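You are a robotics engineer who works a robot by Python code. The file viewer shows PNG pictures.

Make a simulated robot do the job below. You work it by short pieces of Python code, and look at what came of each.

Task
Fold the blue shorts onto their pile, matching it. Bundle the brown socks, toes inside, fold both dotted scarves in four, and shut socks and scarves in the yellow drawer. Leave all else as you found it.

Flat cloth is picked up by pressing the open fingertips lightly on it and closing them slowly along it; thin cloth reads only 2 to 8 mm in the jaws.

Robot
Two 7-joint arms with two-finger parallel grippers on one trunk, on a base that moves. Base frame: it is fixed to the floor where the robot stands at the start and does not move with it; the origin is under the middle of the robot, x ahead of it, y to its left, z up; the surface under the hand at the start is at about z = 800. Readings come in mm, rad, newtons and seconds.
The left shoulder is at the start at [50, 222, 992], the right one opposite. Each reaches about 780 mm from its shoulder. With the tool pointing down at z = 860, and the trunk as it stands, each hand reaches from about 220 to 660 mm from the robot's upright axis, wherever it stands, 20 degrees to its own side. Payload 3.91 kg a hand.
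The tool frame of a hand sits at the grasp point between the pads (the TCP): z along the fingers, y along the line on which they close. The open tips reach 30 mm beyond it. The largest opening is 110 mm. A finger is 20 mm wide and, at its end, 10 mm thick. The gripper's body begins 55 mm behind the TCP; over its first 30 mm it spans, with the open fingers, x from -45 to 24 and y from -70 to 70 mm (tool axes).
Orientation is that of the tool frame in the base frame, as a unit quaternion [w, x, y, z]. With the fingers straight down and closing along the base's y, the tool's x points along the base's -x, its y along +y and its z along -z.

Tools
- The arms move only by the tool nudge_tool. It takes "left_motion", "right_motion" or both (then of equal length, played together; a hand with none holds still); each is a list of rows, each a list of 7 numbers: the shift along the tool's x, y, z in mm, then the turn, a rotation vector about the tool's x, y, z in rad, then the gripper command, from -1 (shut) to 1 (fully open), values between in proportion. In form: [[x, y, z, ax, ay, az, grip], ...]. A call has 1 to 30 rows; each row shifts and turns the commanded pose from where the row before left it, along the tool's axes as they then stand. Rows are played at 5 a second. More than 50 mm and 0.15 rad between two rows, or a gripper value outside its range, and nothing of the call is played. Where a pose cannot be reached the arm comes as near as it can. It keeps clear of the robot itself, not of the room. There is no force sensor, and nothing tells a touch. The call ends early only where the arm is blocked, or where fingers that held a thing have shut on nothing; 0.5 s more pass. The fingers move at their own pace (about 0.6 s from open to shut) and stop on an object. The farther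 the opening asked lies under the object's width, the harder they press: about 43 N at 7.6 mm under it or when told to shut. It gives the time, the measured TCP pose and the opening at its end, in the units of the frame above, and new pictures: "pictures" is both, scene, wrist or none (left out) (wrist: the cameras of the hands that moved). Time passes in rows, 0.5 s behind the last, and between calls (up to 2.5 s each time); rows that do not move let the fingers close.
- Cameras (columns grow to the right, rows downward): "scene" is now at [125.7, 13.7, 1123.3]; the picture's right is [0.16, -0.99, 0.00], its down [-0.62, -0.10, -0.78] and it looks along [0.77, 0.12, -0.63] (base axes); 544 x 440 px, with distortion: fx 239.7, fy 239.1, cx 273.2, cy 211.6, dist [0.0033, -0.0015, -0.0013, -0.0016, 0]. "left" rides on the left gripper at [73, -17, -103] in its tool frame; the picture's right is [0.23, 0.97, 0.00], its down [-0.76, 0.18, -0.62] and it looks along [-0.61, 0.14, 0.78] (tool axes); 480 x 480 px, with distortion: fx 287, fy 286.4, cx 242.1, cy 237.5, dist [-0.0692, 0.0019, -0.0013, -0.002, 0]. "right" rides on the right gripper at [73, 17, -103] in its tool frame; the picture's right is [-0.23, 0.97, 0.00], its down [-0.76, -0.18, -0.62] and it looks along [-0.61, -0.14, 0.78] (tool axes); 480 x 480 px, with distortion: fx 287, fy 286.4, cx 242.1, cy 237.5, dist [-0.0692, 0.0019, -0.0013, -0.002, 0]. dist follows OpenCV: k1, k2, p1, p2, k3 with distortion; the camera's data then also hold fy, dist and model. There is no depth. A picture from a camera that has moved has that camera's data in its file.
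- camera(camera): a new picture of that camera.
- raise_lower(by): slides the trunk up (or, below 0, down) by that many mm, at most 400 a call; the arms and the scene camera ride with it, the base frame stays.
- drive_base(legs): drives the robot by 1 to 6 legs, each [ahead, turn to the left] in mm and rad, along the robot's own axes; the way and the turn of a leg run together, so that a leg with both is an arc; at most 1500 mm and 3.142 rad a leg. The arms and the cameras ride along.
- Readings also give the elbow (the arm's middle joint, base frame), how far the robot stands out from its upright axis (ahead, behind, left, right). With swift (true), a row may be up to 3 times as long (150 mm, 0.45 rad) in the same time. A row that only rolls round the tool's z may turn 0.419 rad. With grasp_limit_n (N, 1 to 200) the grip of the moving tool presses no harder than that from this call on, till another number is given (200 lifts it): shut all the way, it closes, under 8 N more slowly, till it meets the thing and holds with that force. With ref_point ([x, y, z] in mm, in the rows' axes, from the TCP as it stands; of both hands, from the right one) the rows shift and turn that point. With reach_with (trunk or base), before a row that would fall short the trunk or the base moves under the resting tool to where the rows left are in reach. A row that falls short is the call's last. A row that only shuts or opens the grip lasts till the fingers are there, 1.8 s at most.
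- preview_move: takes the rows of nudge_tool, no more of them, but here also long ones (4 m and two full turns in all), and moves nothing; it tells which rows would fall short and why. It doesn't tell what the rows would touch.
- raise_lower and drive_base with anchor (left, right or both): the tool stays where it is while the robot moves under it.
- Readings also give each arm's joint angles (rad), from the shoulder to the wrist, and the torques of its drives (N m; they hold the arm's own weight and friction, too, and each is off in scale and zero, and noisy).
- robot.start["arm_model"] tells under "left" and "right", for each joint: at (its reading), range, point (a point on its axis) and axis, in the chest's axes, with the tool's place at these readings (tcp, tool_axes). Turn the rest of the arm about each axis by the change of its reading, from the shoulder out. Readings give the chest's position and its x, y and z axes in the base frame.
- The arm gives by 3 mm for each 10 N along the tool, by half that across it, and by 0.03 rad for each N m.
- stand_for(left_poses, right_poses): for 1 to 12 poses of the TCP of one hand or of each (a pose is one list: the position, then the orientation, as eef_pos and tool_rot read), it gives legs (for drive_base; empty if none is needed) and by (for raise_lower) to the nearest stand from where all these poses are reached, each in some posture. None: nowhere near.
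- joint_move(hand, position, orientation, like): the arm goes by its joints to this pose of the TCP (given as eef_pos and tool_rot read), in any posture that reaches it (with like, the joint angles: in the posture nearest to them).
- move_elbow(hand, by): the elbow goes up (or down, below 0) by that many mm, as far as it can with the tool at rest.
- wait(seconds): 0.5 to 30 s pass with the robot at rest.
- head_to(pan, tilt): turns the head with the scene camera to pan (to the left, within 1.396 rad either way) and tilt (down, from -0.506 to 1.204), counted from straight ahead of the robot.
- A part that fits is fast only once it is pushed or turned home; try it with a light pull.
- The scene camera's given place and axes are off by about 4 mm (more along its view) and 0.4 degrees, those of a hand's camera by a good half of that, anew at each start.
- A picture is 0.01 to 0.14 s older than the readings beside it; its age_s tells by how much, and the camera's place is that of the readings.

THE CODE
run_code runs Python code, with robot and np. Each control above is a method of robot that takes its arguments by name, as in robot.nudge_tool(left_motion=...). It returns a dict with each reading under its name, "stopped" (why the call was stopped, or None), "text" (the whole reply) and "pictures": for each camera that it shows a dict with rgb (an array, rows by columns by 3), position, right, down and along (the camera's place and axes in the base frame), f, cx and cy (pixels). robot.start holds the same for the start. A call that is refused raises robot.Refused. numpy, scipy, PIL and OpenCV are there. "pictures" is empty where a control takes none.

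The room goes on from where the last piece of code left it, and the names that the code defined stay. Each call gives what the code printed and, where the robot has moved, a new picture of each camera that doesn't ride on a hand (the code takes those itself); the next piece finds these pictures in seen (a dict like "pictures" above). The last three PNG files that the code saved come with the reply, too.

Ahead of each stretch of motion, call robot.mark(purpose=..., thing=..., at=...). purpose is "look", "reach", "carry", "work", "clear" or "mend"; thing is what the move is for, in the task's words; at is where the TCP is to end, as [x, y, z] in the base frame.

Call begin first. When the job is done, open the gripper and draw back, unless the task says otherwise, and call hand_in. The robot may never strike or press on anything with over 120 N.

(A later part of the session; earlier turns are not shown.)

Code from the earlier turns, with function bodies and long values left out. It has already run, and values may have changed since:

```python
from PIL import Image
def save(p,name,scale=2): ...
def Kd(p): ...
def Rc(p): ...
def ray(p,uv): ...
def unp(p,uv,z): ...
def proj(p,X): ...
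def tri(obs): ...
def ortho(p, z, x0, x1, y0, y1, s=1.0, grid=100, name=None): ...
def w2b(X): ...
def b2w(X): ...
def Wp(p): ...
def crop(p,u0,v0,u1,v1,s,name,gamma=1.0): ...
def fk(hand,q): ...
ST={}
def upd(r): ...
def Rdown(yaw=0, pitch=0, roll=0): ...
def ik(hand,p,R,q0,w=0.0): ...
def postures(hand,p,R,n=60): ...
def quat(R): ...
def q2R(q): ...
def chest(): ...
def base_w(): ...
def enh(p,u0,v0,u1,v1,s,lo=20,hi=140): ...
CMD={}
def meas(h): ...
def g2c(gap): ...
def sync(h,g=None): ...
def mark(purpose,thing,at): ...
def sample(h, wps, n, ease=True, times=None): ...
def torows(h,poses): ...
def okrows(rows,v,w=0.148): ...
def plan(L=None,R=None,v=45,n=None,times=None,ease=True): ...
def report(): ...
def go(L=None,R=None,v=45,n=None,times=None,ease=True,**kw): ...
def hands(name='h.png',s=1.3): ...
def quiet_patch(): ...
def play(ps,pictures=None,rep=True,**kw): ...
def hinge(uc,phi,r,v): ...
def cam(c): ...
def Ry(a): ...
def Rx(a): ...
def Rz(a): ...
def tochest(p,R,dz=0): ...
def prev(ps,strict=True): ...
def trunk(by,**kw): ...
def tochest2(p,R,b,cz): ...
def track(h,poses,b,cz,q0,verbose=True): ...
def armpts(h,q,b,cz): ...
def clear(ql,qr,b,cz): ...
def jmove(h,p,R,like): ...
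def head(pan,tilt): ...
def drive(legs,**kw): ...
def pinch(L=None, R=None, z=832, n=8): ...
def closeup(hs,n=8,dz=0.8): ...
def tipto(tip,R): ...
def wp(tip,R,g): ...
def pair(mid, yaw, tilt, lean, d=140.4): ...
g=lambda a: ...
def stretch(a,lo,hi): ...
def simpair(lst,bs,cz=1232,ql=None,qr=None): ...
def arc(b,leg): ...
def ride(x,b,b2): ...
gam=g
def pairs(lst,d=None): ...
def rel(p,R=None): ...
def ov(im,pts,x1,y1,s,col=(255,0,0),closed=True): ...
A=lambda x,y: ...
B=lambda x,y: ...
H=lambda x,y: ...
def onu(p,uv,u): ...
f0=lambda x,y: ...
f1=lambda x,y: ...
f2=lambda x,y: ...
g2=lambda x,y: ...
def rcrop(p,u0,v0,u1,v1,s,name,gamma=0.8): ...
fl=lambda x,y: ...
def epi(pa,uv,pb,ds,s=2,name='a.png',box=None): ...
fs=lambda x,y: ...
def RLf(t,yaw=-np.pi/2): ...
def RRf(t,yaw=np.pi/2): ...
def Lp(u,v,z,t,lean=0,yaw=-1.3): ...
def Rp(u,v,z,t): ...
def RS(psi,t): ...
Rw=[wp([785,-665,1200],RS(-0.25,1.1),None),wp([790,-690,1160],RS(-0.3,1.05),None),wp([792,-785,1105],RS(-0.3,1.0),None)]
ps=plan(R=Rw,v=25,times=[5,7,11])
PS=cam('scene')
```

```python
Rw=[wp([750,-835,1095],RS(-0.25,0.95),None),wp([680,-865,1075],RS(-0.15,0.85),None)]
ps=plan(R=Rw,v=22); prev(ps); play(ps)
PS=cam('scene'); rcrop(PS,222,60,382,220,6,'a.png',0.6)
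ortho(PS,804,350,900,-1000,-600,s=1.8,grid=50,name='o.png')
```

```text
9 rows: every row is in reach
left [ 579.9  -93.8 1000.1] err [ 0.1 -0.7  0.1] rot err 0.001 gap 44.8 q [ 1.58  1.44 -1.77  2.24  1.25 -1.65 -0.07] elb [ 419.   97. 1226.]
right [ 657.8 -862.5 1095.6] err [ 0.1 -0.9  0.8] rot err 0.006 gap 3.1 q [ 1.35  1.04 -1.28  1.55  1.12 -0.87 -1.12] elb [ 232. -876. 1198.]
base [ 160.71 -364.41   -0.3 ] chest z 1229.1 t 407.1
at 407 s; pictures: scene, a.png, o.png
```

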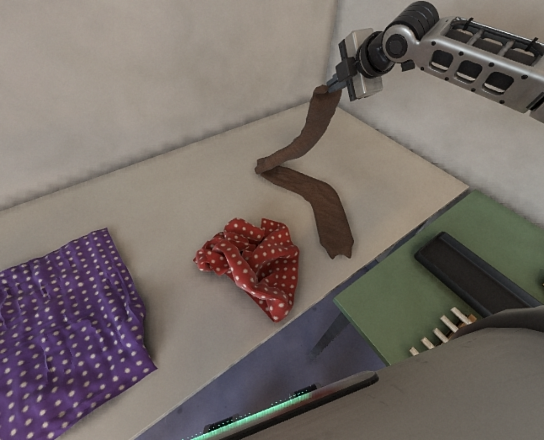

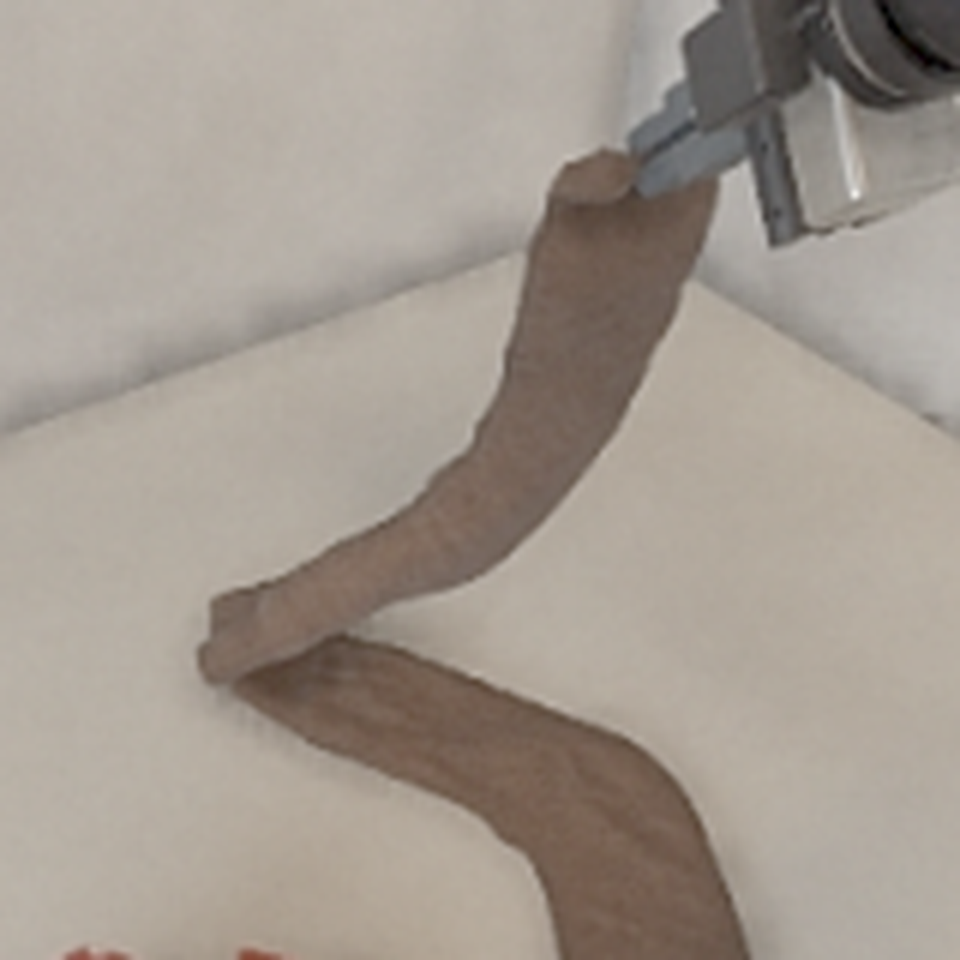

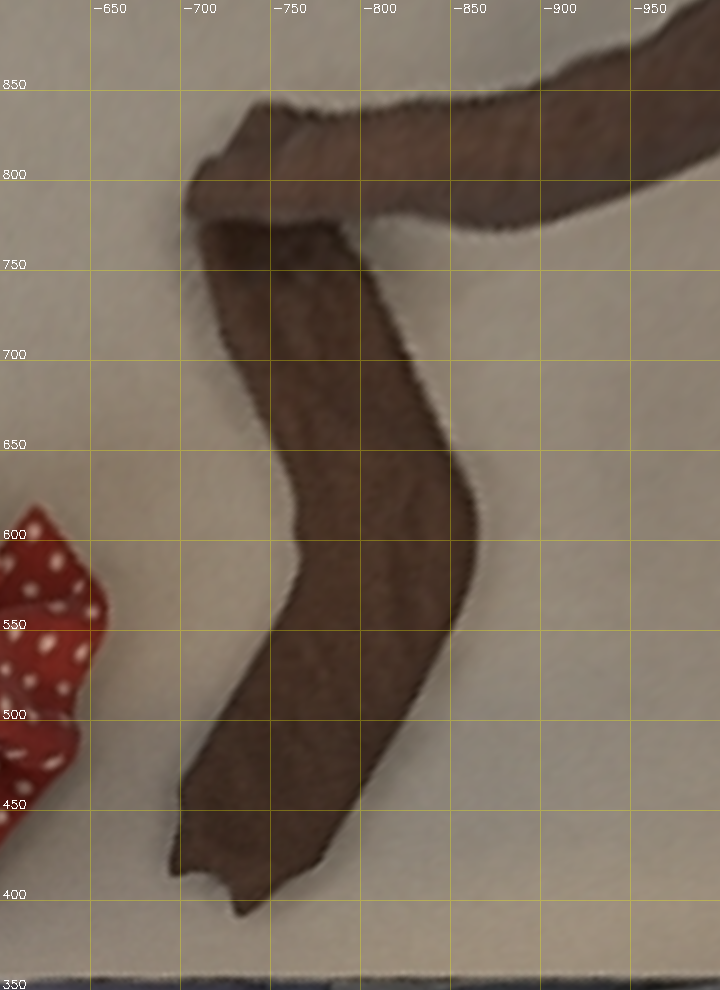

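```python
Rw=[wp([603,-838,1058],RS(-0.12,0.7),None),wp([560,-800,985],RS(-0.25,0.55),None)]
ps=plan(R=Rw,v=22); prev(ps); play(ps)
PS=cam('scene'); rcrop(PS,242,100,402,270,6,'a.png',0.55)
im=ortho(PS,806,350,900,-1000,-600,s=1.8,grid=50); Image.fromarray(gam(im)).save('o.png')
```

```text
11 rows: every row is in reach
left [ 580.   -93.7 1000.2] err [ 0.2 -0.7  0.2] rot err 0.001 gap 44.8 q [ 1.59  1.44 -1.77  2.24  1.25 -1.65 -0.07] elb [ 419.   97. 1225.]
right [ 544.4 -797.2 1010.7] err [-0.4 -1.1  0.1] rot err 0.005 gap 3.1 q [ 1.27  1.21 -1.41  1.98  1.03 -1.11 -0.74] elb [ 183. -885. 1194.]
base [ 160.71 -364.41   -0.3 ] chest z 1227.8 t 410.1
at 410 s; pictures: scene, a.png, o.png
```

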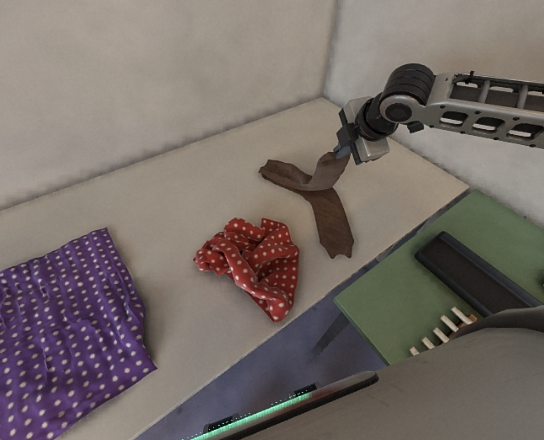

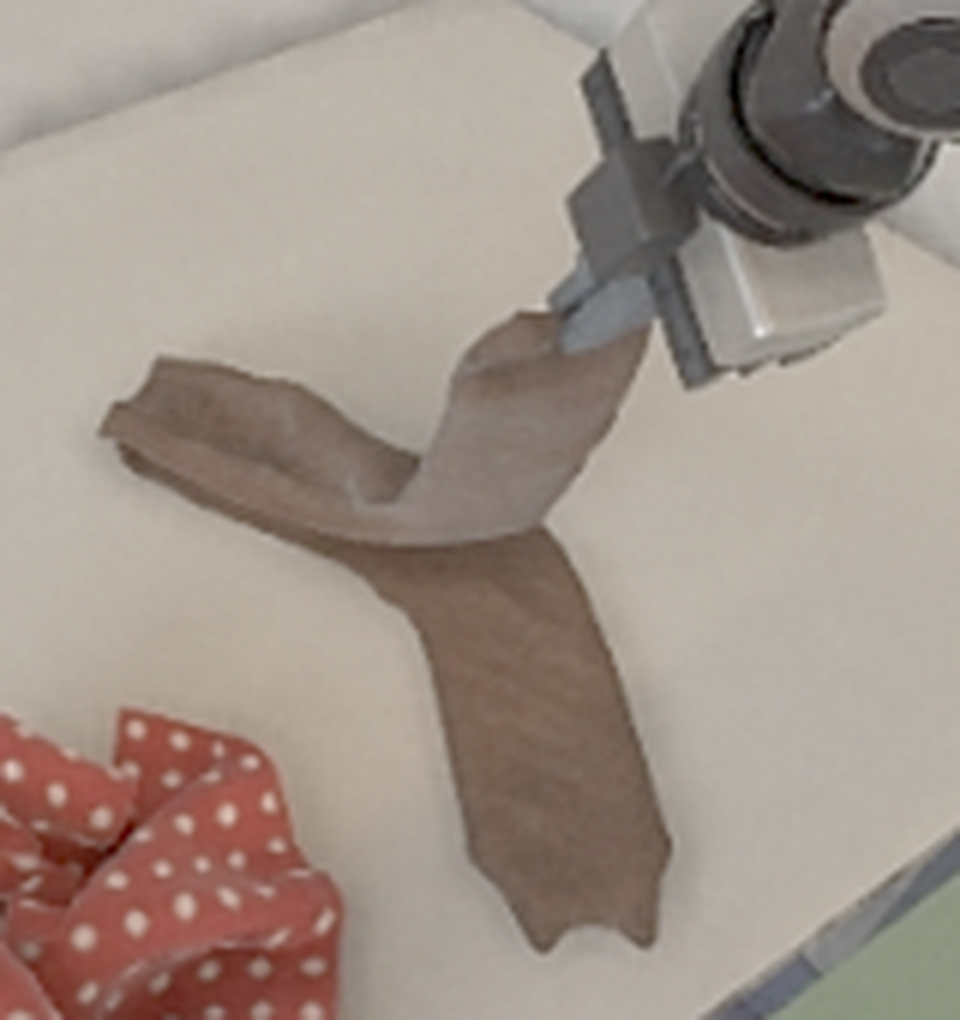

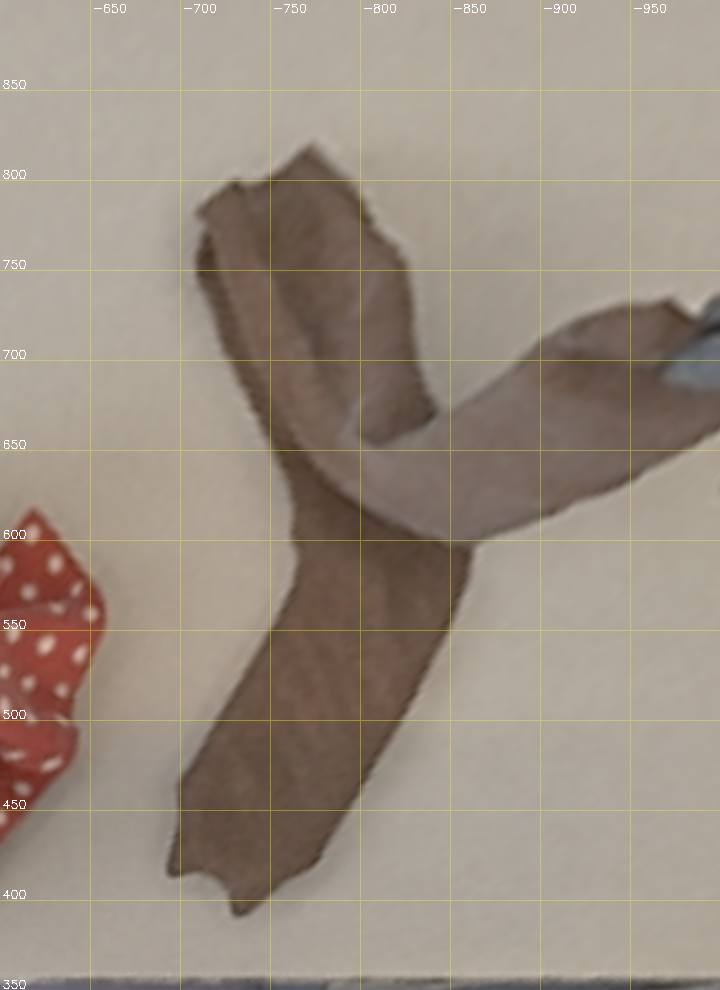

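```python
Rw=[wp([495,-768,905],RS(-0.42,0.3),None),wp([452,-745,845],RS(-0.5,0.08),None),wp([438,-738,816],RS(-0.51,0.0),None)]
ps=plan(R=Rw,v=24); prev(ps); play(ps)
PS=cam('scene'); rcrop(PS,242,110,402,280,6,'a.png',0.55)
im=ortho(PS,808,350,900,-1000,-600,s=1.8,grid=50); Image.fromarray(gam(im)).save('o.png')
p=cam('right'); crop(p,0,0,480,300,2,'b.png',0.6)
```

```text
11 rows: every row is in reach
left [ 579.8  -93.8 1000.2] err [ 0.  -0.7  0.2] rot err 0.001 gap 44.8 q [ 1.59  1.44 -1.77  2.24  1.25 -1.65 -0.07] elb [ 419.   97. 1225.]
right [ 437.2 -739.4  845.1] err [-0.8 -1.4 -0.9] rot err 0.005 gap 3.1 q [ 1.    1.07 -1.53  1.88  1.15 -1.22 -0.48] elb [ 203. -871. 1142.]
base [ 160.71 -364.41   -0.3 ] chest z 1227.8 t 412.9
at 413 s; pictures: scene, a.png, o.png, b.png
```

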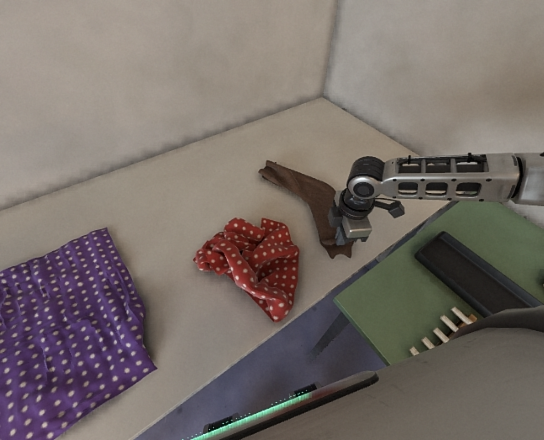

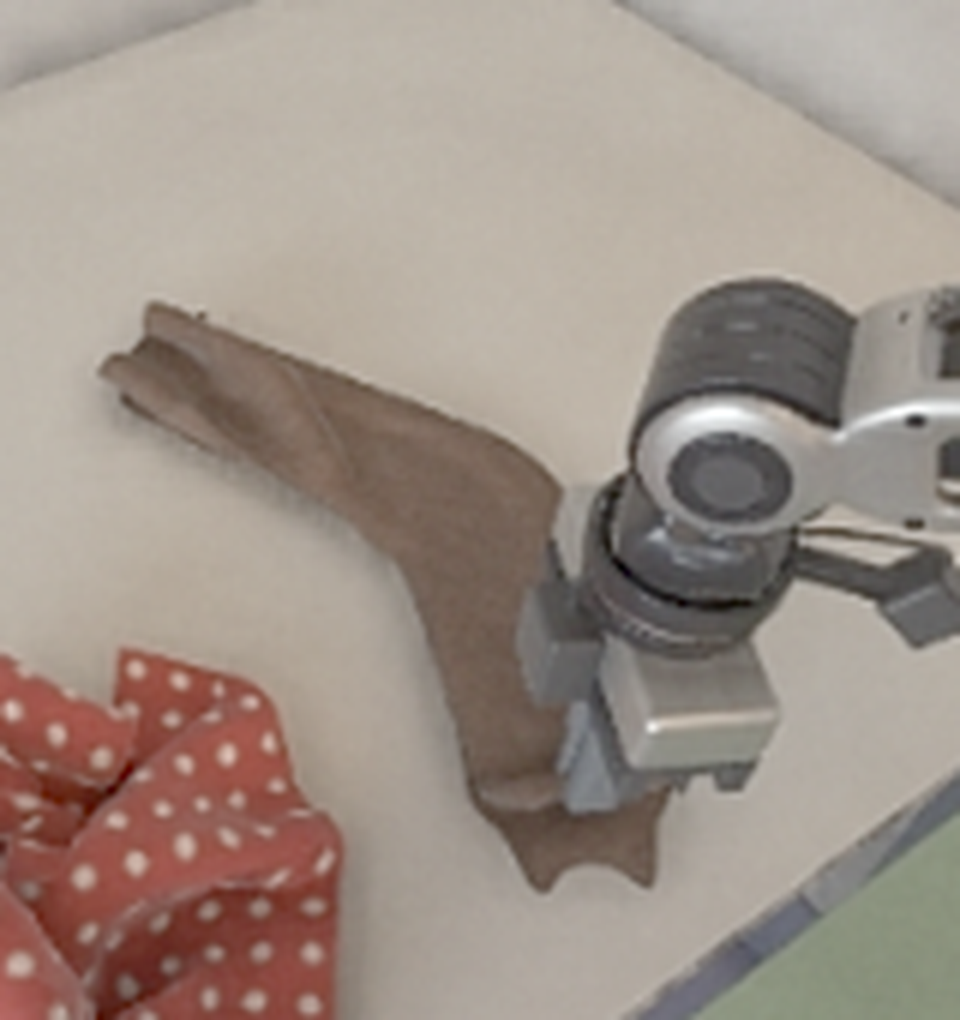

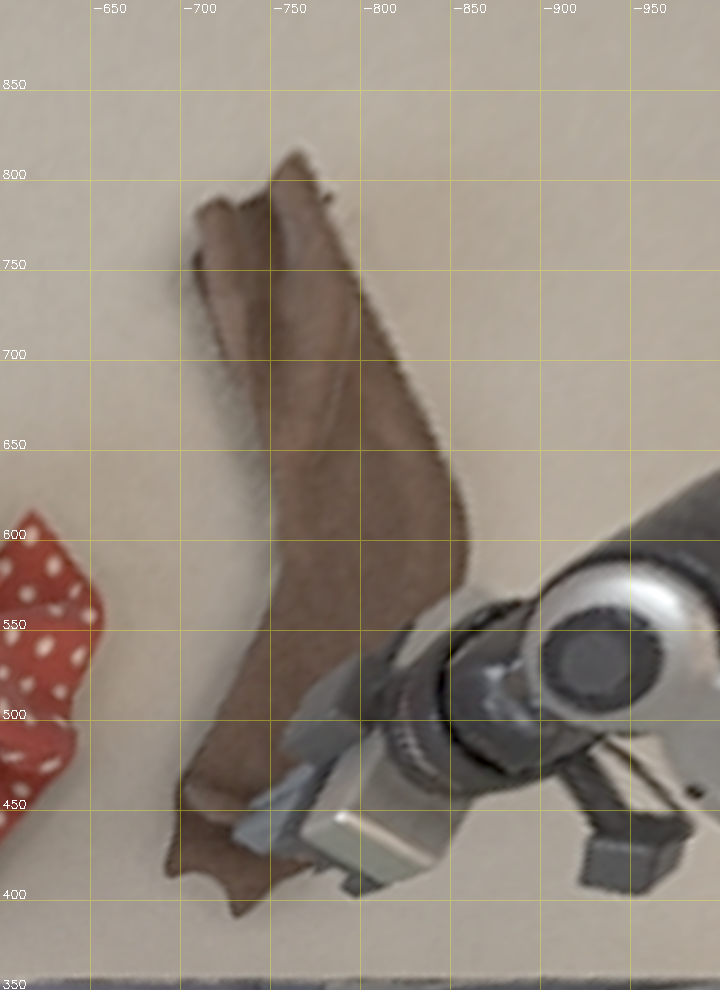

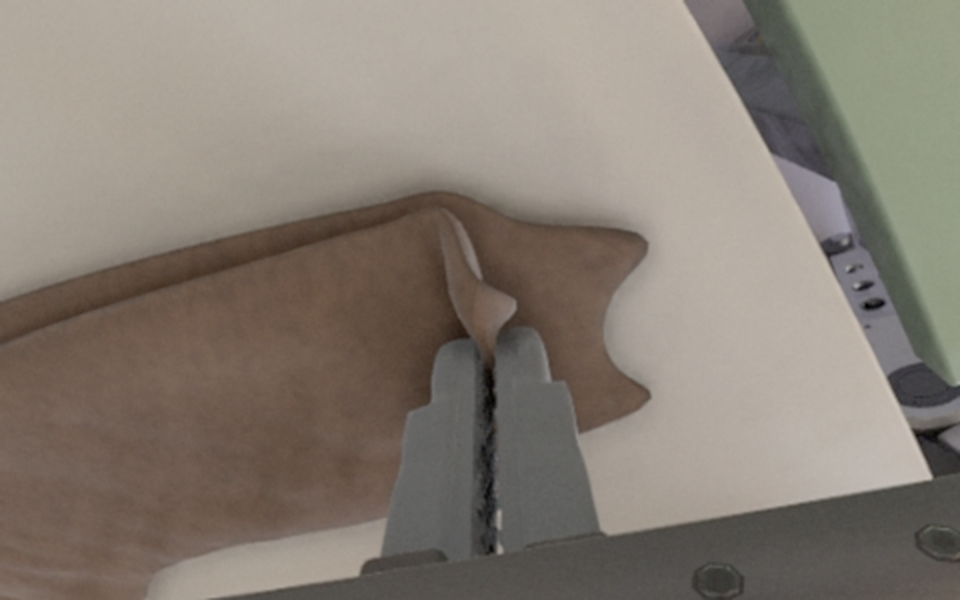

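```python
f_=np.array([0.875,-0.485,0]); c0=np.array([438,-738,0.])
Rq=RS(-0.51,0.04)
c1=c0+18*f_+[0,-2,0]
mark('reach','brown socks',c1+[0,0,832.5])
go(R=[(c0+5*f_+[0,0,851],None,30),(c1+[0,0,851],Rq,66)],n=4,rep=False)
go(R=[(c1+[0,0,832.5],None,None)],n=4)
p=cam('right'); crop(p,0,0,480,300,2,'b.png',0.6)
```

```text
left [ 579.8  -93.6 1000.2] err [-0.  -0.5  0.2] rot err 0.001 gap 44.8 q [ 1.59  1.44 -1.77  2.24  1.25 -1.65 -0.07] elb [ 419.   97. 1225.]
right [ 453.8 -750.3  833.8] err [ 0.  -1.6  1.3] rot err 0.005 gap 66.1 q [ 1.02  1.04 -1.57  1.8   1.13 -1.17 -0.5 ] elb [ 213. -868. 1140.]
base [ 160.71 -364.41   -0.3 ] chest z 1228.2 t 415.4
at 415 s; pictures: scene, b.png
```

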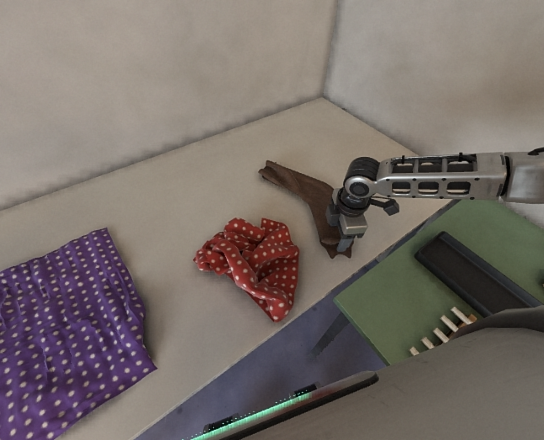

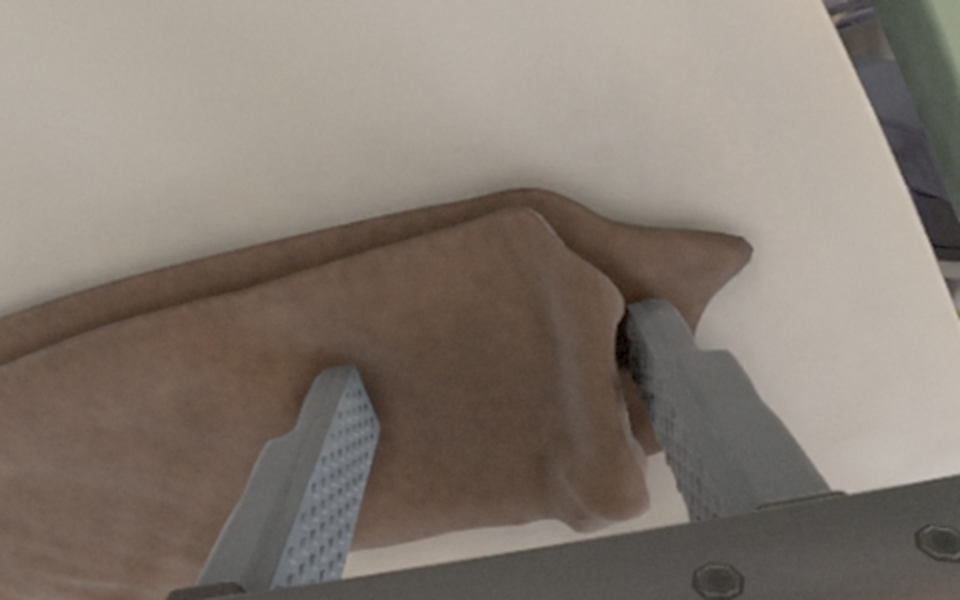

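```python
c2=c1+15*f_
go(R=[(c2+[0,0,833],RS(-0.51,0.0),0)],n=7,ease=False)
mark('work','brown socks',[630,-795,850])
go(R=[wp(c2+12*f_+[0,0,852],RS(-0.45,0.0),None)],v=25)
p=cam('right'); crop(p,0,0,480,300,2,'b.png',0.6);PS=cam('scene'); rcrop(PS,242,110,402,280,6,'a.png',0.55)
```

```text
left [ 579.7  -93.4 1000.1] err [-0.1 -0.3  0.1] rot err 0.001 gap 44.8 q [ 1.59  1.44 -1.77  2.24  1.25 -1.65 -0.07] elb [ 419.   97. 1225.]
right [ 467.1 -756.9  834.6] err [ 0.2 -0.9  1.6] rot err 0.007 gap 4.5 q [ 1.03  1.   -1.55  1.72  1.21 -1.19 -0.58] elb [ 223. -865. 1138.]
base [ 160.71 -364.41   -0.3 ] chest z 1228.1 t 417.3
left [ 579.9  -93.7 1000.2] err [ 0.1 -0.6  0.2] rot err 0.001 gap 44.8 q [ 1.59  1.44 -1.77  2.24  1.25 -1.65 -0.07] elb [ 419.   97. 1225.]
right [ 476.7 -763.5  881.9] err [-0.7 -1.7 -0.1] rot err 0.002 gap 4.5 q [ 1.11  1.04 -1.5   1.77  1.27 -1.3  -0.65] elb [ 221. -871. 1155.]
base [ 160.71 -364.41   -0.3 ] chest z 1228.1 t 418.4
at 419 s; pictures: scene, b.png, a.png
```

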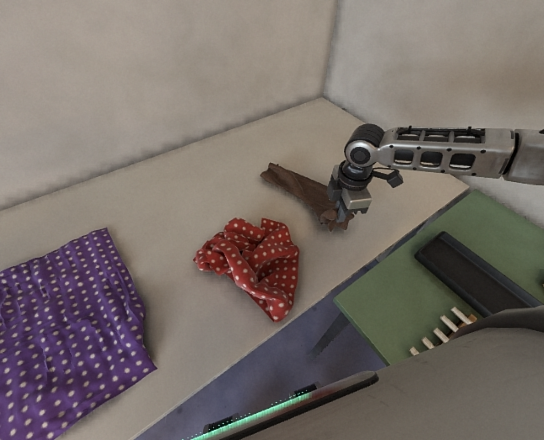

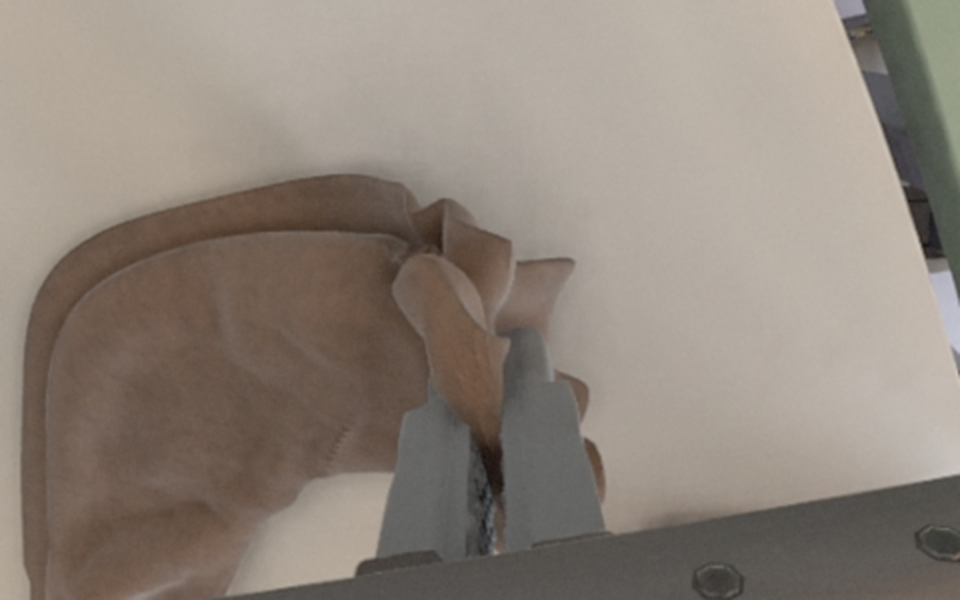

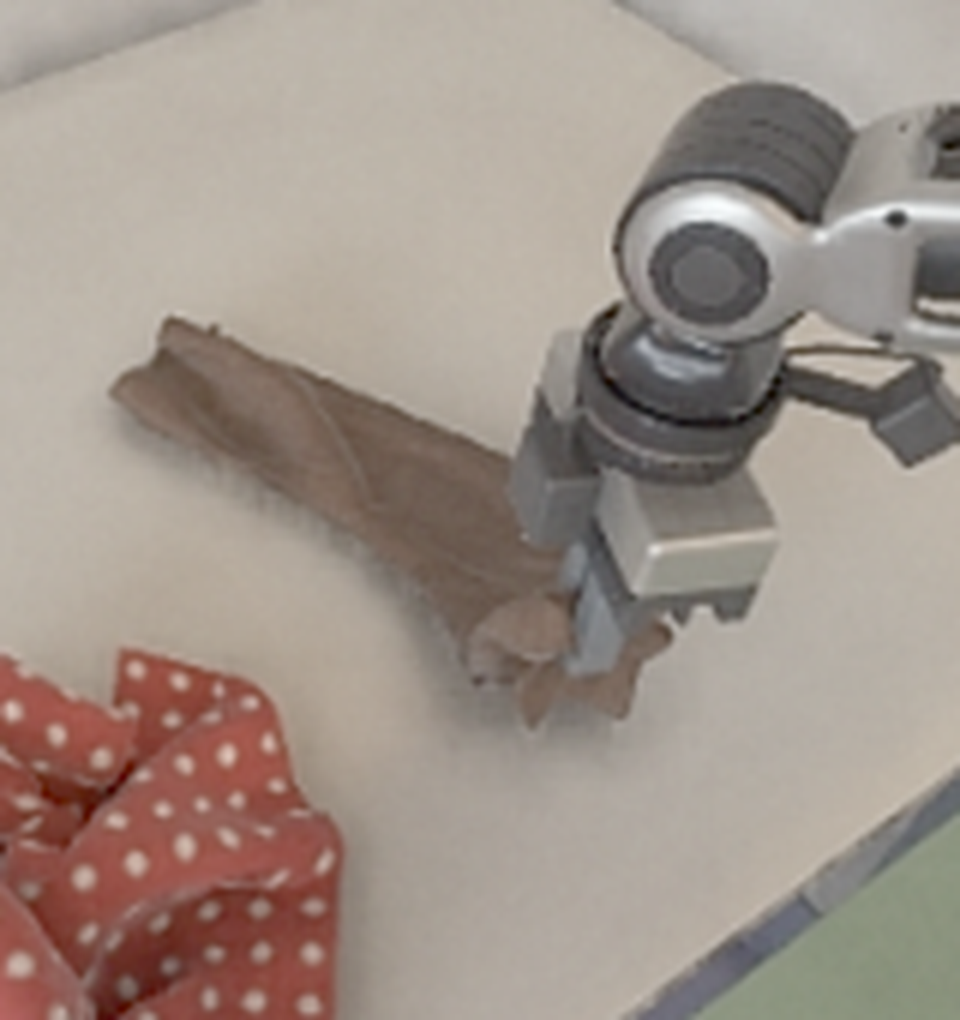

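```python
Rw=[wp([530,-785,888],RS(-0.3,-0.05),None),wp([592,-792,876],RS(-0.08,-0.08),None),wp([626,-790,830],RS(0.08,-0.05),None)]
ps=plan(R=Rw,v=25); prev(ps); play(ps)
p=cam('right'); crop(p,0,0,480,300,2,'b.png',0.6);PS=cam('scene'); rcrop(PS,242,110,402,280,6,'a.png',0.55)
im=ortho(PS,812,350,900,-1000,-600,s=1.8,grid=50); Image.fromarray(gam(im)).save('o.png')
```

```text
10 rows: every row is in reach
left [ 579.8  -93.8 1000.2] err [ 0.  -0.7  0.2] rot err 0.001 gap 44.8 q [ 1.59  1.44 -1.77  2.24  1.25 -1.65 -0.07] elb [ 419.   97. 1225.]
right [ 626.8 -791.6  859.8] err [-0.7 -1.7 -0.2] rot err 0.008 gap 4.5 q [ 1.2   0.47 -1.46  0.79  1.37 -1.35 -1.62] elb [ 359. -778. 1131.]
base [ 160.71 -364.41   -0.3 ] chest z 1228.1 t 421.3
at 422 s; pictures: scene, b.png, a.png, o.png
```

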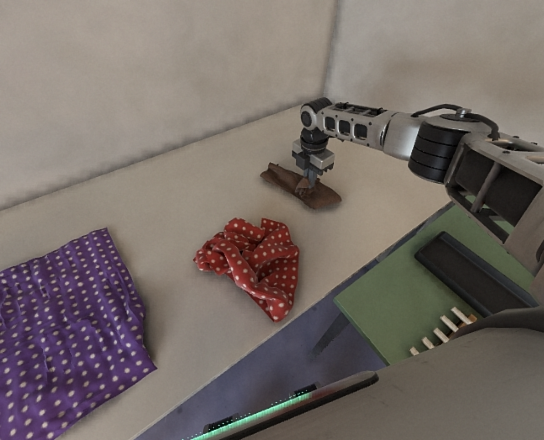

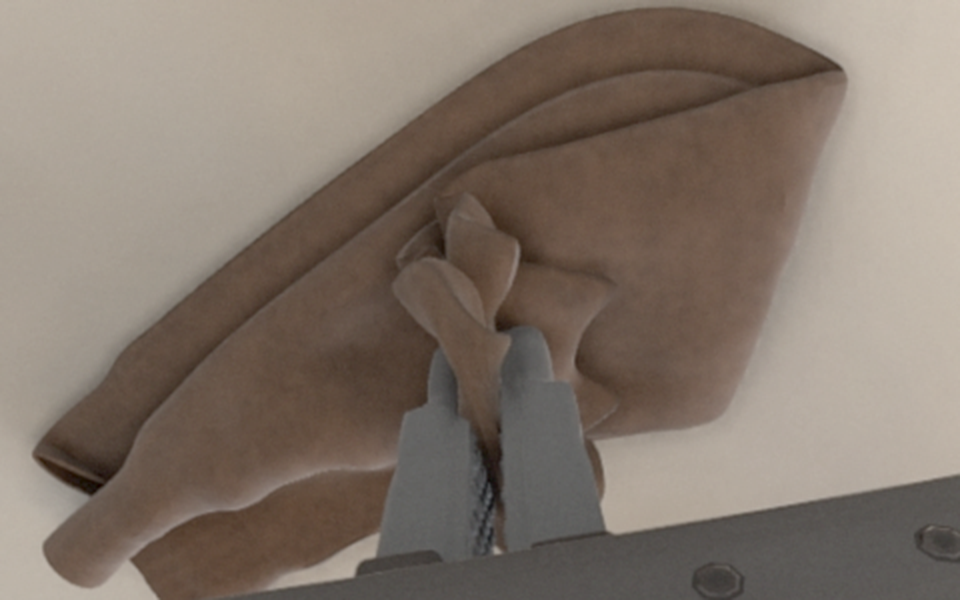

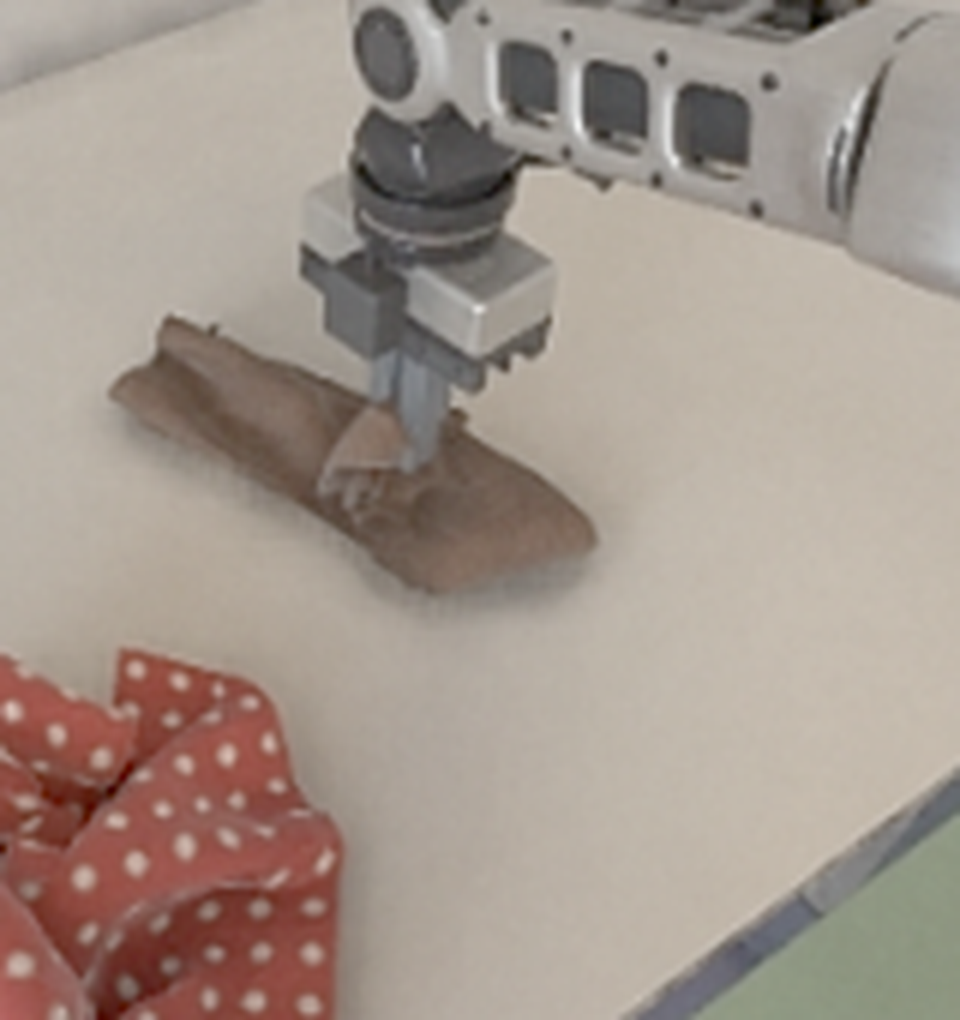

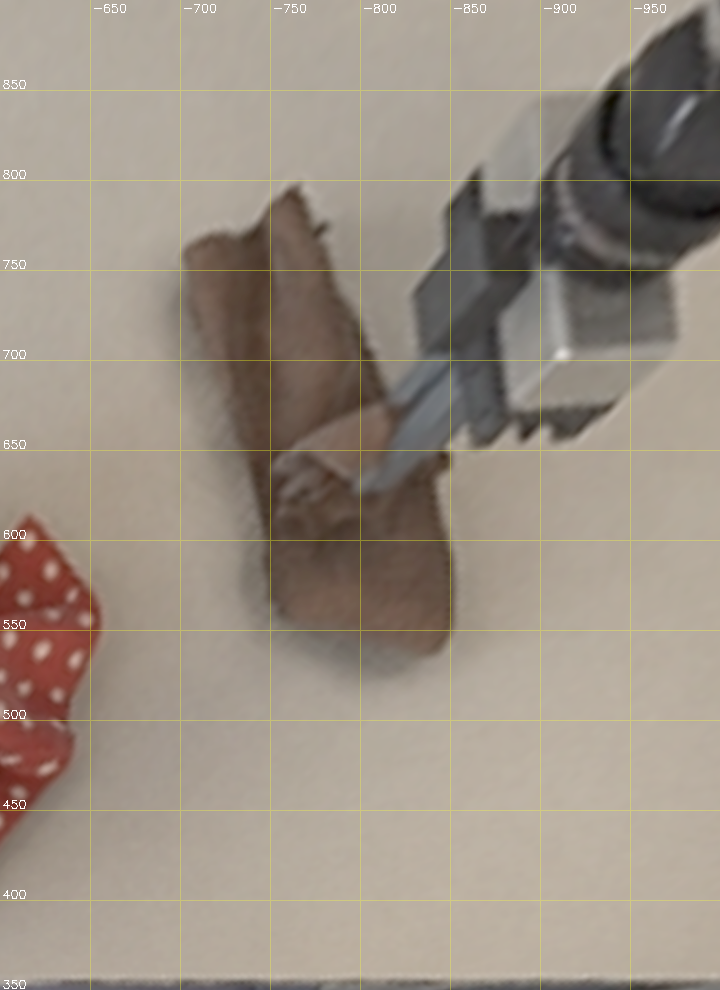

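```python
mark('clear','brown socks',[660,-780,920])
go(R=[wp([627,-790,824],None if False else RS(0.08,-0.03),26)],n=3,rep=False)
Rw=[wp([630,-789,862],RS(0.1,0.0),30),wp([675,-772,900],RS(0.3,0.2),56)]
ps=plan(R=Rw,v=30); prev(ps); play(ps,rep=False)
mark('reach','brown socks',[748,-747,832])
drive([[8,0.55]],anchor='right')
p=cam('right'); crop(p,0,0,480,300,2,'b.png',0.6);PS=cam('scene'); save(PS,'a.png',2)
im=ortho(p,812,480,850,-920,-620,s=2.5,grid=50); Image.fromarray(gam(im)).save('o.png')
```

```text
5 rows: every row is in reach
left [ 385.5   83.1 1000.1] err [0. 0. 0.] rot err 0.000 gap 44.8 q [ 1.57  1.44 -1.75  2.24  1.25 -1.65 -0.07] elb [ 148.  161. 1225.]
right [ 667.9 -775.4  929.2] err [0. 0. 0.] rot err 0.000 gap 55.6 q [ 1.    1.57 -1.37  1.62  1.55 -0.99 -1.56] elb [ 370. -850. 1221.]
base [ 170.93 -362.44    0.25] chest z 1228.7 t 429.7
at 430 s; pictures: scene, b.png, a.png, o.png
```

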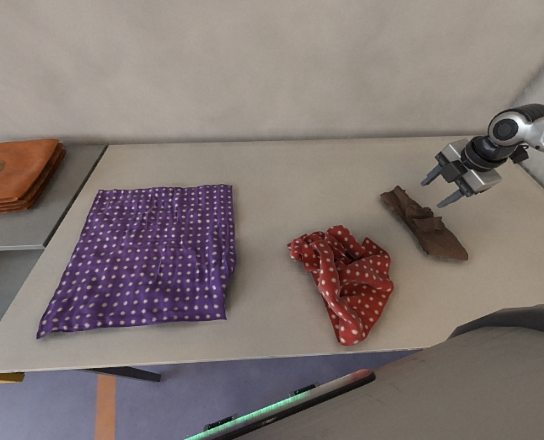

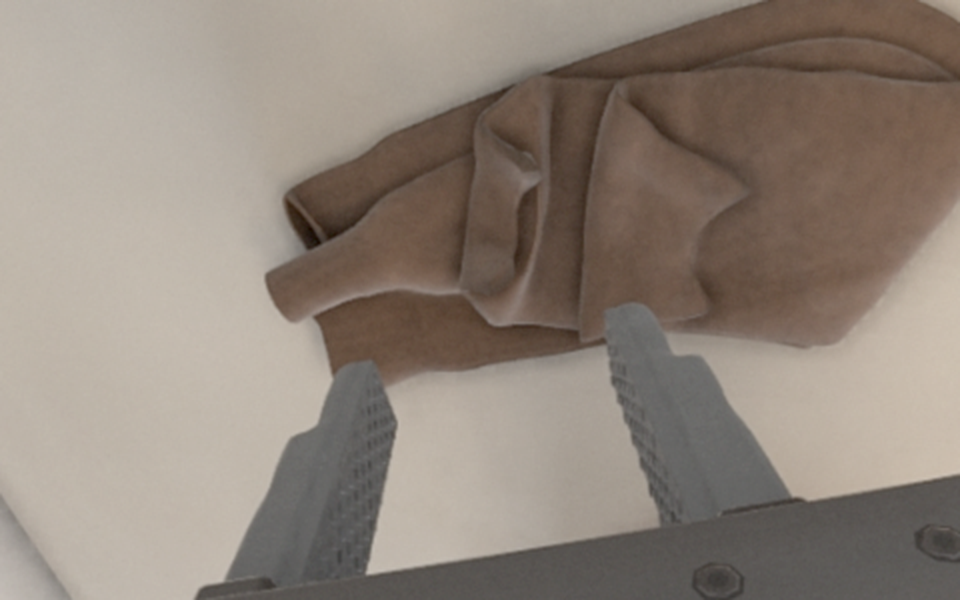

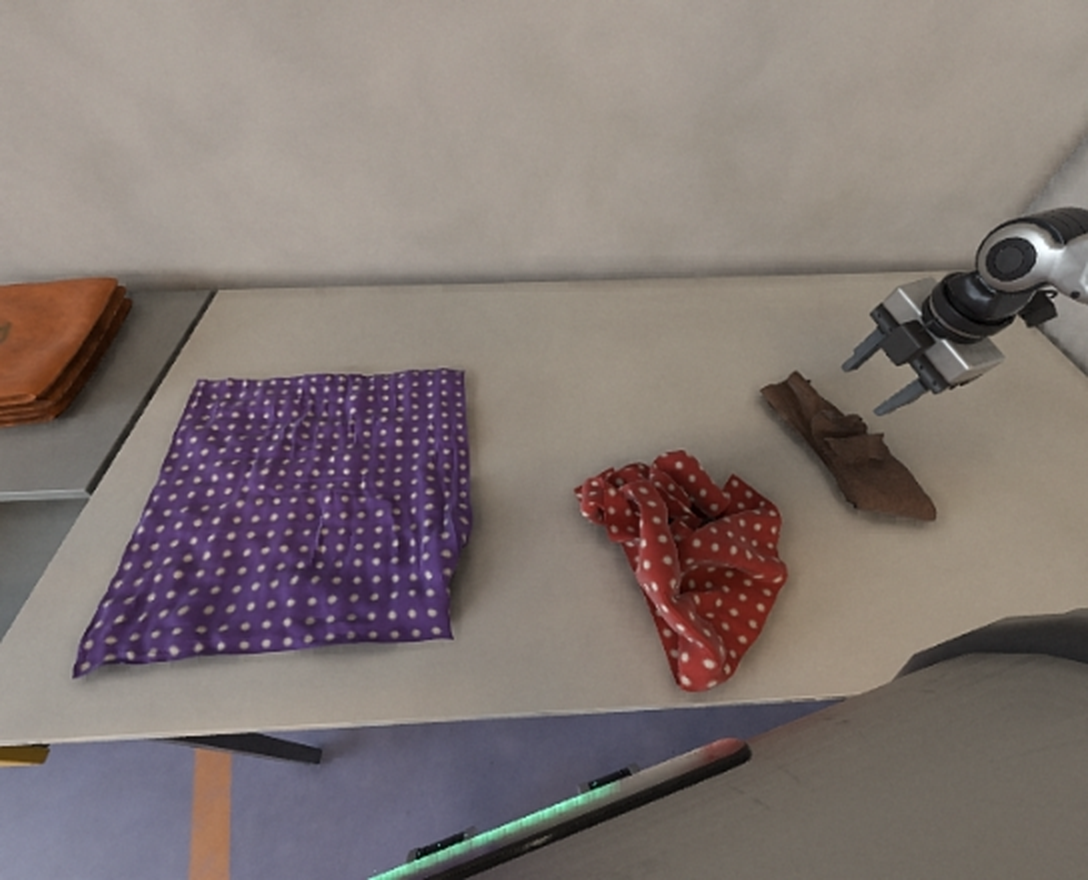

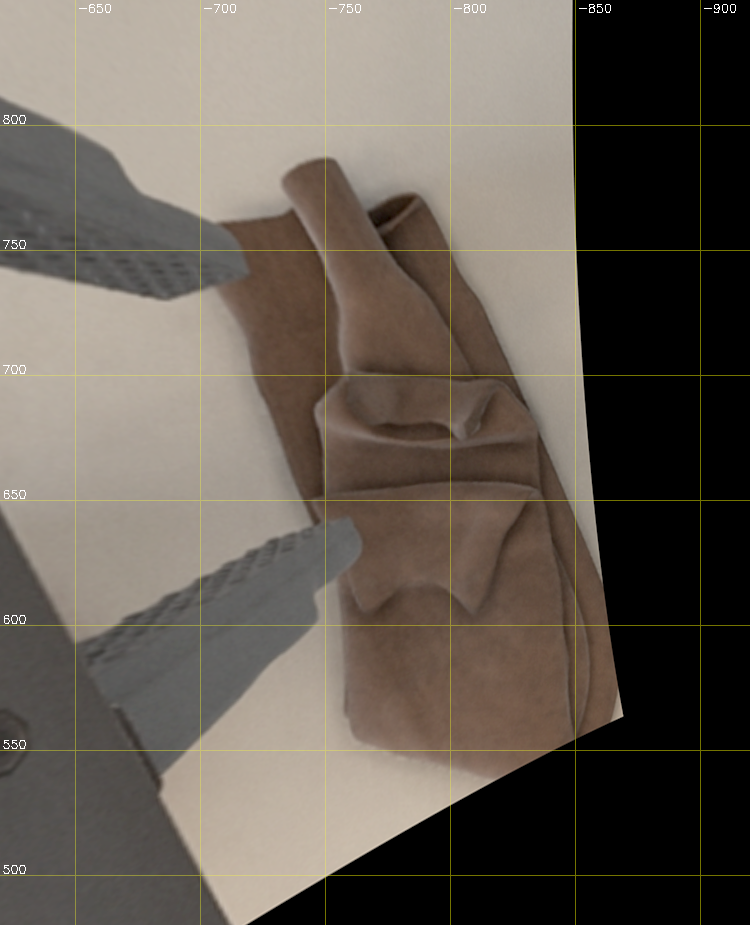

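```python
b=base_w()
Rq=RS(-0.15,0.1)
c=np.array([560,-804,0.])
mark('reach','brown socks',c+[0,0,834])
Rw=[wp(c+[25,6,868],RS(0.0,0.12),62),wp(c+[0,0,835],Rq,62)]
_=track('right',[(w[0],w[1]) for w in Rw],b,1229,ST['right_joint angles'])
ps=plan(R=Rw,v=35); prev(ps); play(ps)
p=cam('right'); crop(p,0,0,480,300,2,'b.png',0.6)
im=ortho(p,812,480,850,-920,-620,s=2.5,grid=50); Image.fromarray(gam(im)).save('o.png')
```

```text
right [ 581. -798.  898.] [ 0.91  1.73 -1.5   1.81  1.48 -0.87 -1.2 ] m 0.71 e 0.0 0.00 elb [ 327. -858. 1247.] wr [ 559. -798. 1086.]
right [ 557. -804.  865.] [ 0.86  1.72 -1.58  1.8   1.43 -0.76 -1.01] m 0.71 e 0.0 0.00 elb [ 330. -858. 1245.] wr [ 538. -801. 1054.]
6 rows: every row is in reach
left [ 385.4   83.1 1000.1] err [-0.1 -0.   0. ] rot err 0.000 gap 44.8 q [ 1.57  1.45 -1.75  2.24  1.25 -1.65 -0.07] elb [ 147.  161. 1225.]
right [ 556.7 -803.7  864.5] err [-0.3 -0.2 -0.4] rot err 0.002 gap 60.5 q [ 0.81  1.73 -1.55  1.81  1.42 -0.75 -1.  ] elb [ 332. -860. 1248.]
base [ 170.93 -362.44    0.25] chest z 1228.7 t 431.3
at 431 s; pictures: scene, b.png, o.png
```

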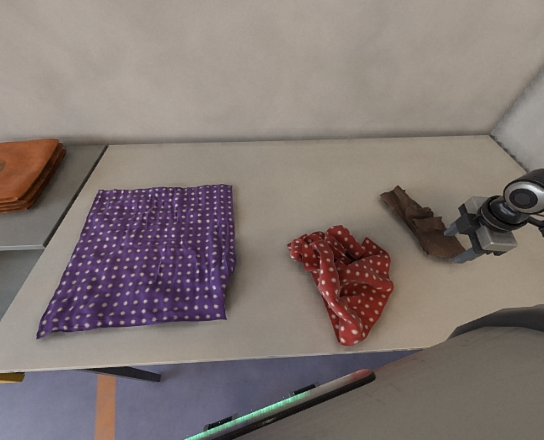

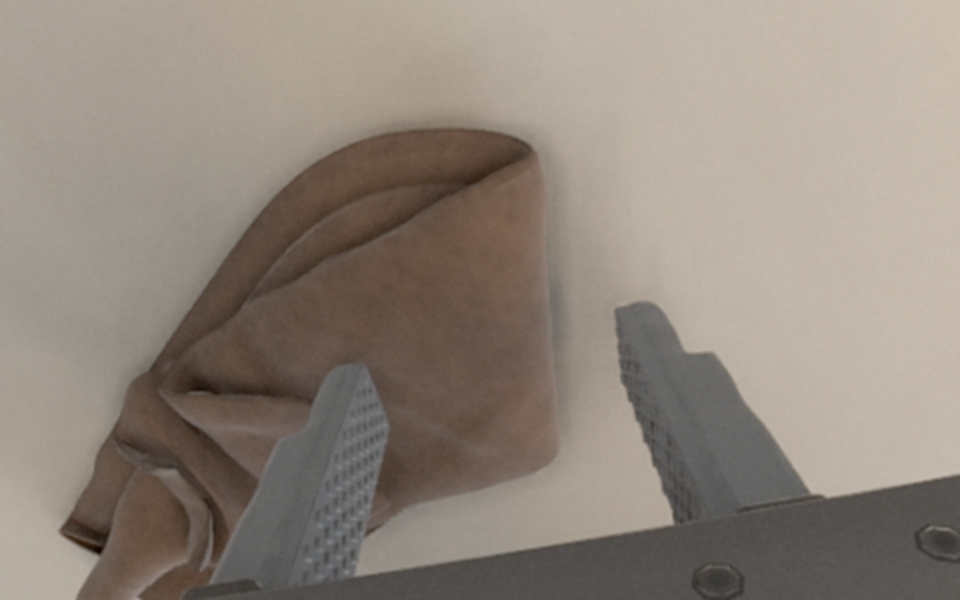

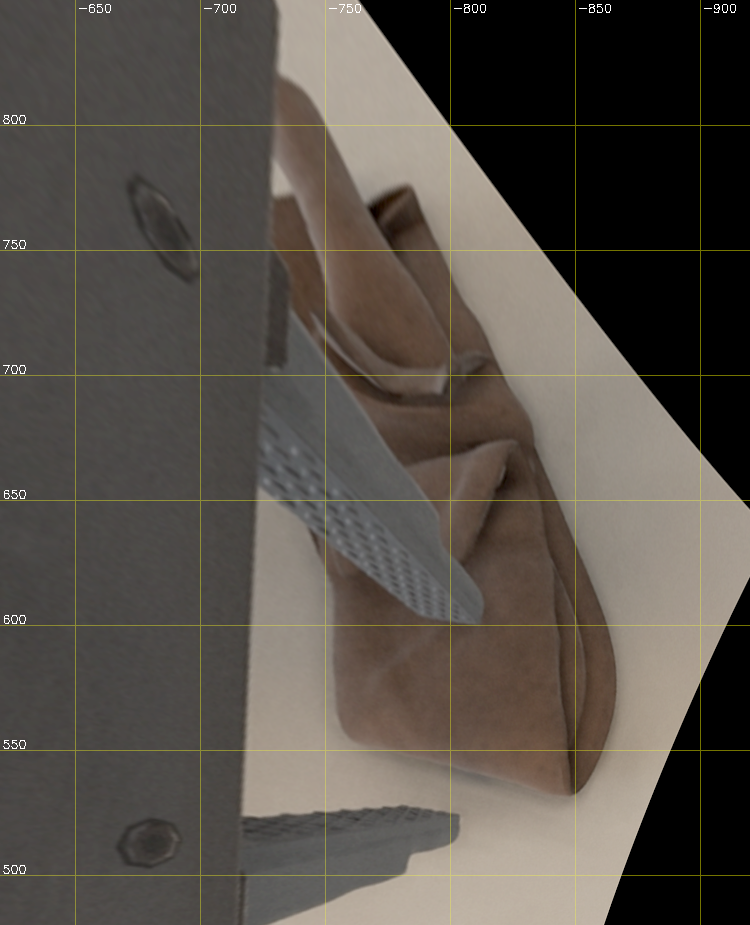

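```python
go(R=[wp(c+[2,0,818],Rq,None),wp(c+[2,0,805],Rq,None)],v=14,times=[2,3],rep=False); print(meas('right')[0]-CMD['right'][0])
go(R=[wp(c+[12,-1,805],RS(-0.15,0.04),0)],n=7,ease=False,rep=False); print(ST['right_finger_gap'])
mark('work','brown socks',[742,-760,872])
go(R=[wp([592,-800,858],RS(-0.03,0.03),None)],v=25)
p=cam('right'); crop(p,0,0,480,300,2,'b.png',0.6);PS=cam('scene'); rcrop(PS,360,150,520,290,6,'a.png',0.55)
```

```text
[-0.09 -0.15  0.95]
8.4
left [ 385.4   83.1 1000.2] err [-0.1 -0.   0.1] rot err 0.000 gap 44.8 q [ 1.57  1.44 -1.75  2.24  1.25 -1.65 -0.07] elb [ 148.  161. 1225.]
right [ 590.7 -800.1  888.3] err [-0.4 -0.2  0.3] rot err 0.004 gap 8.0 q [ 0.87  1.66 -1.44  1.71  1.53 -0.98 -1.22] elb [ 349. -856. 1234.]
base [ 170.93 -362.44    0.25] chest z 1228.7 t 435.4
at 435 s; pictures: scene, b.png, a.png
```

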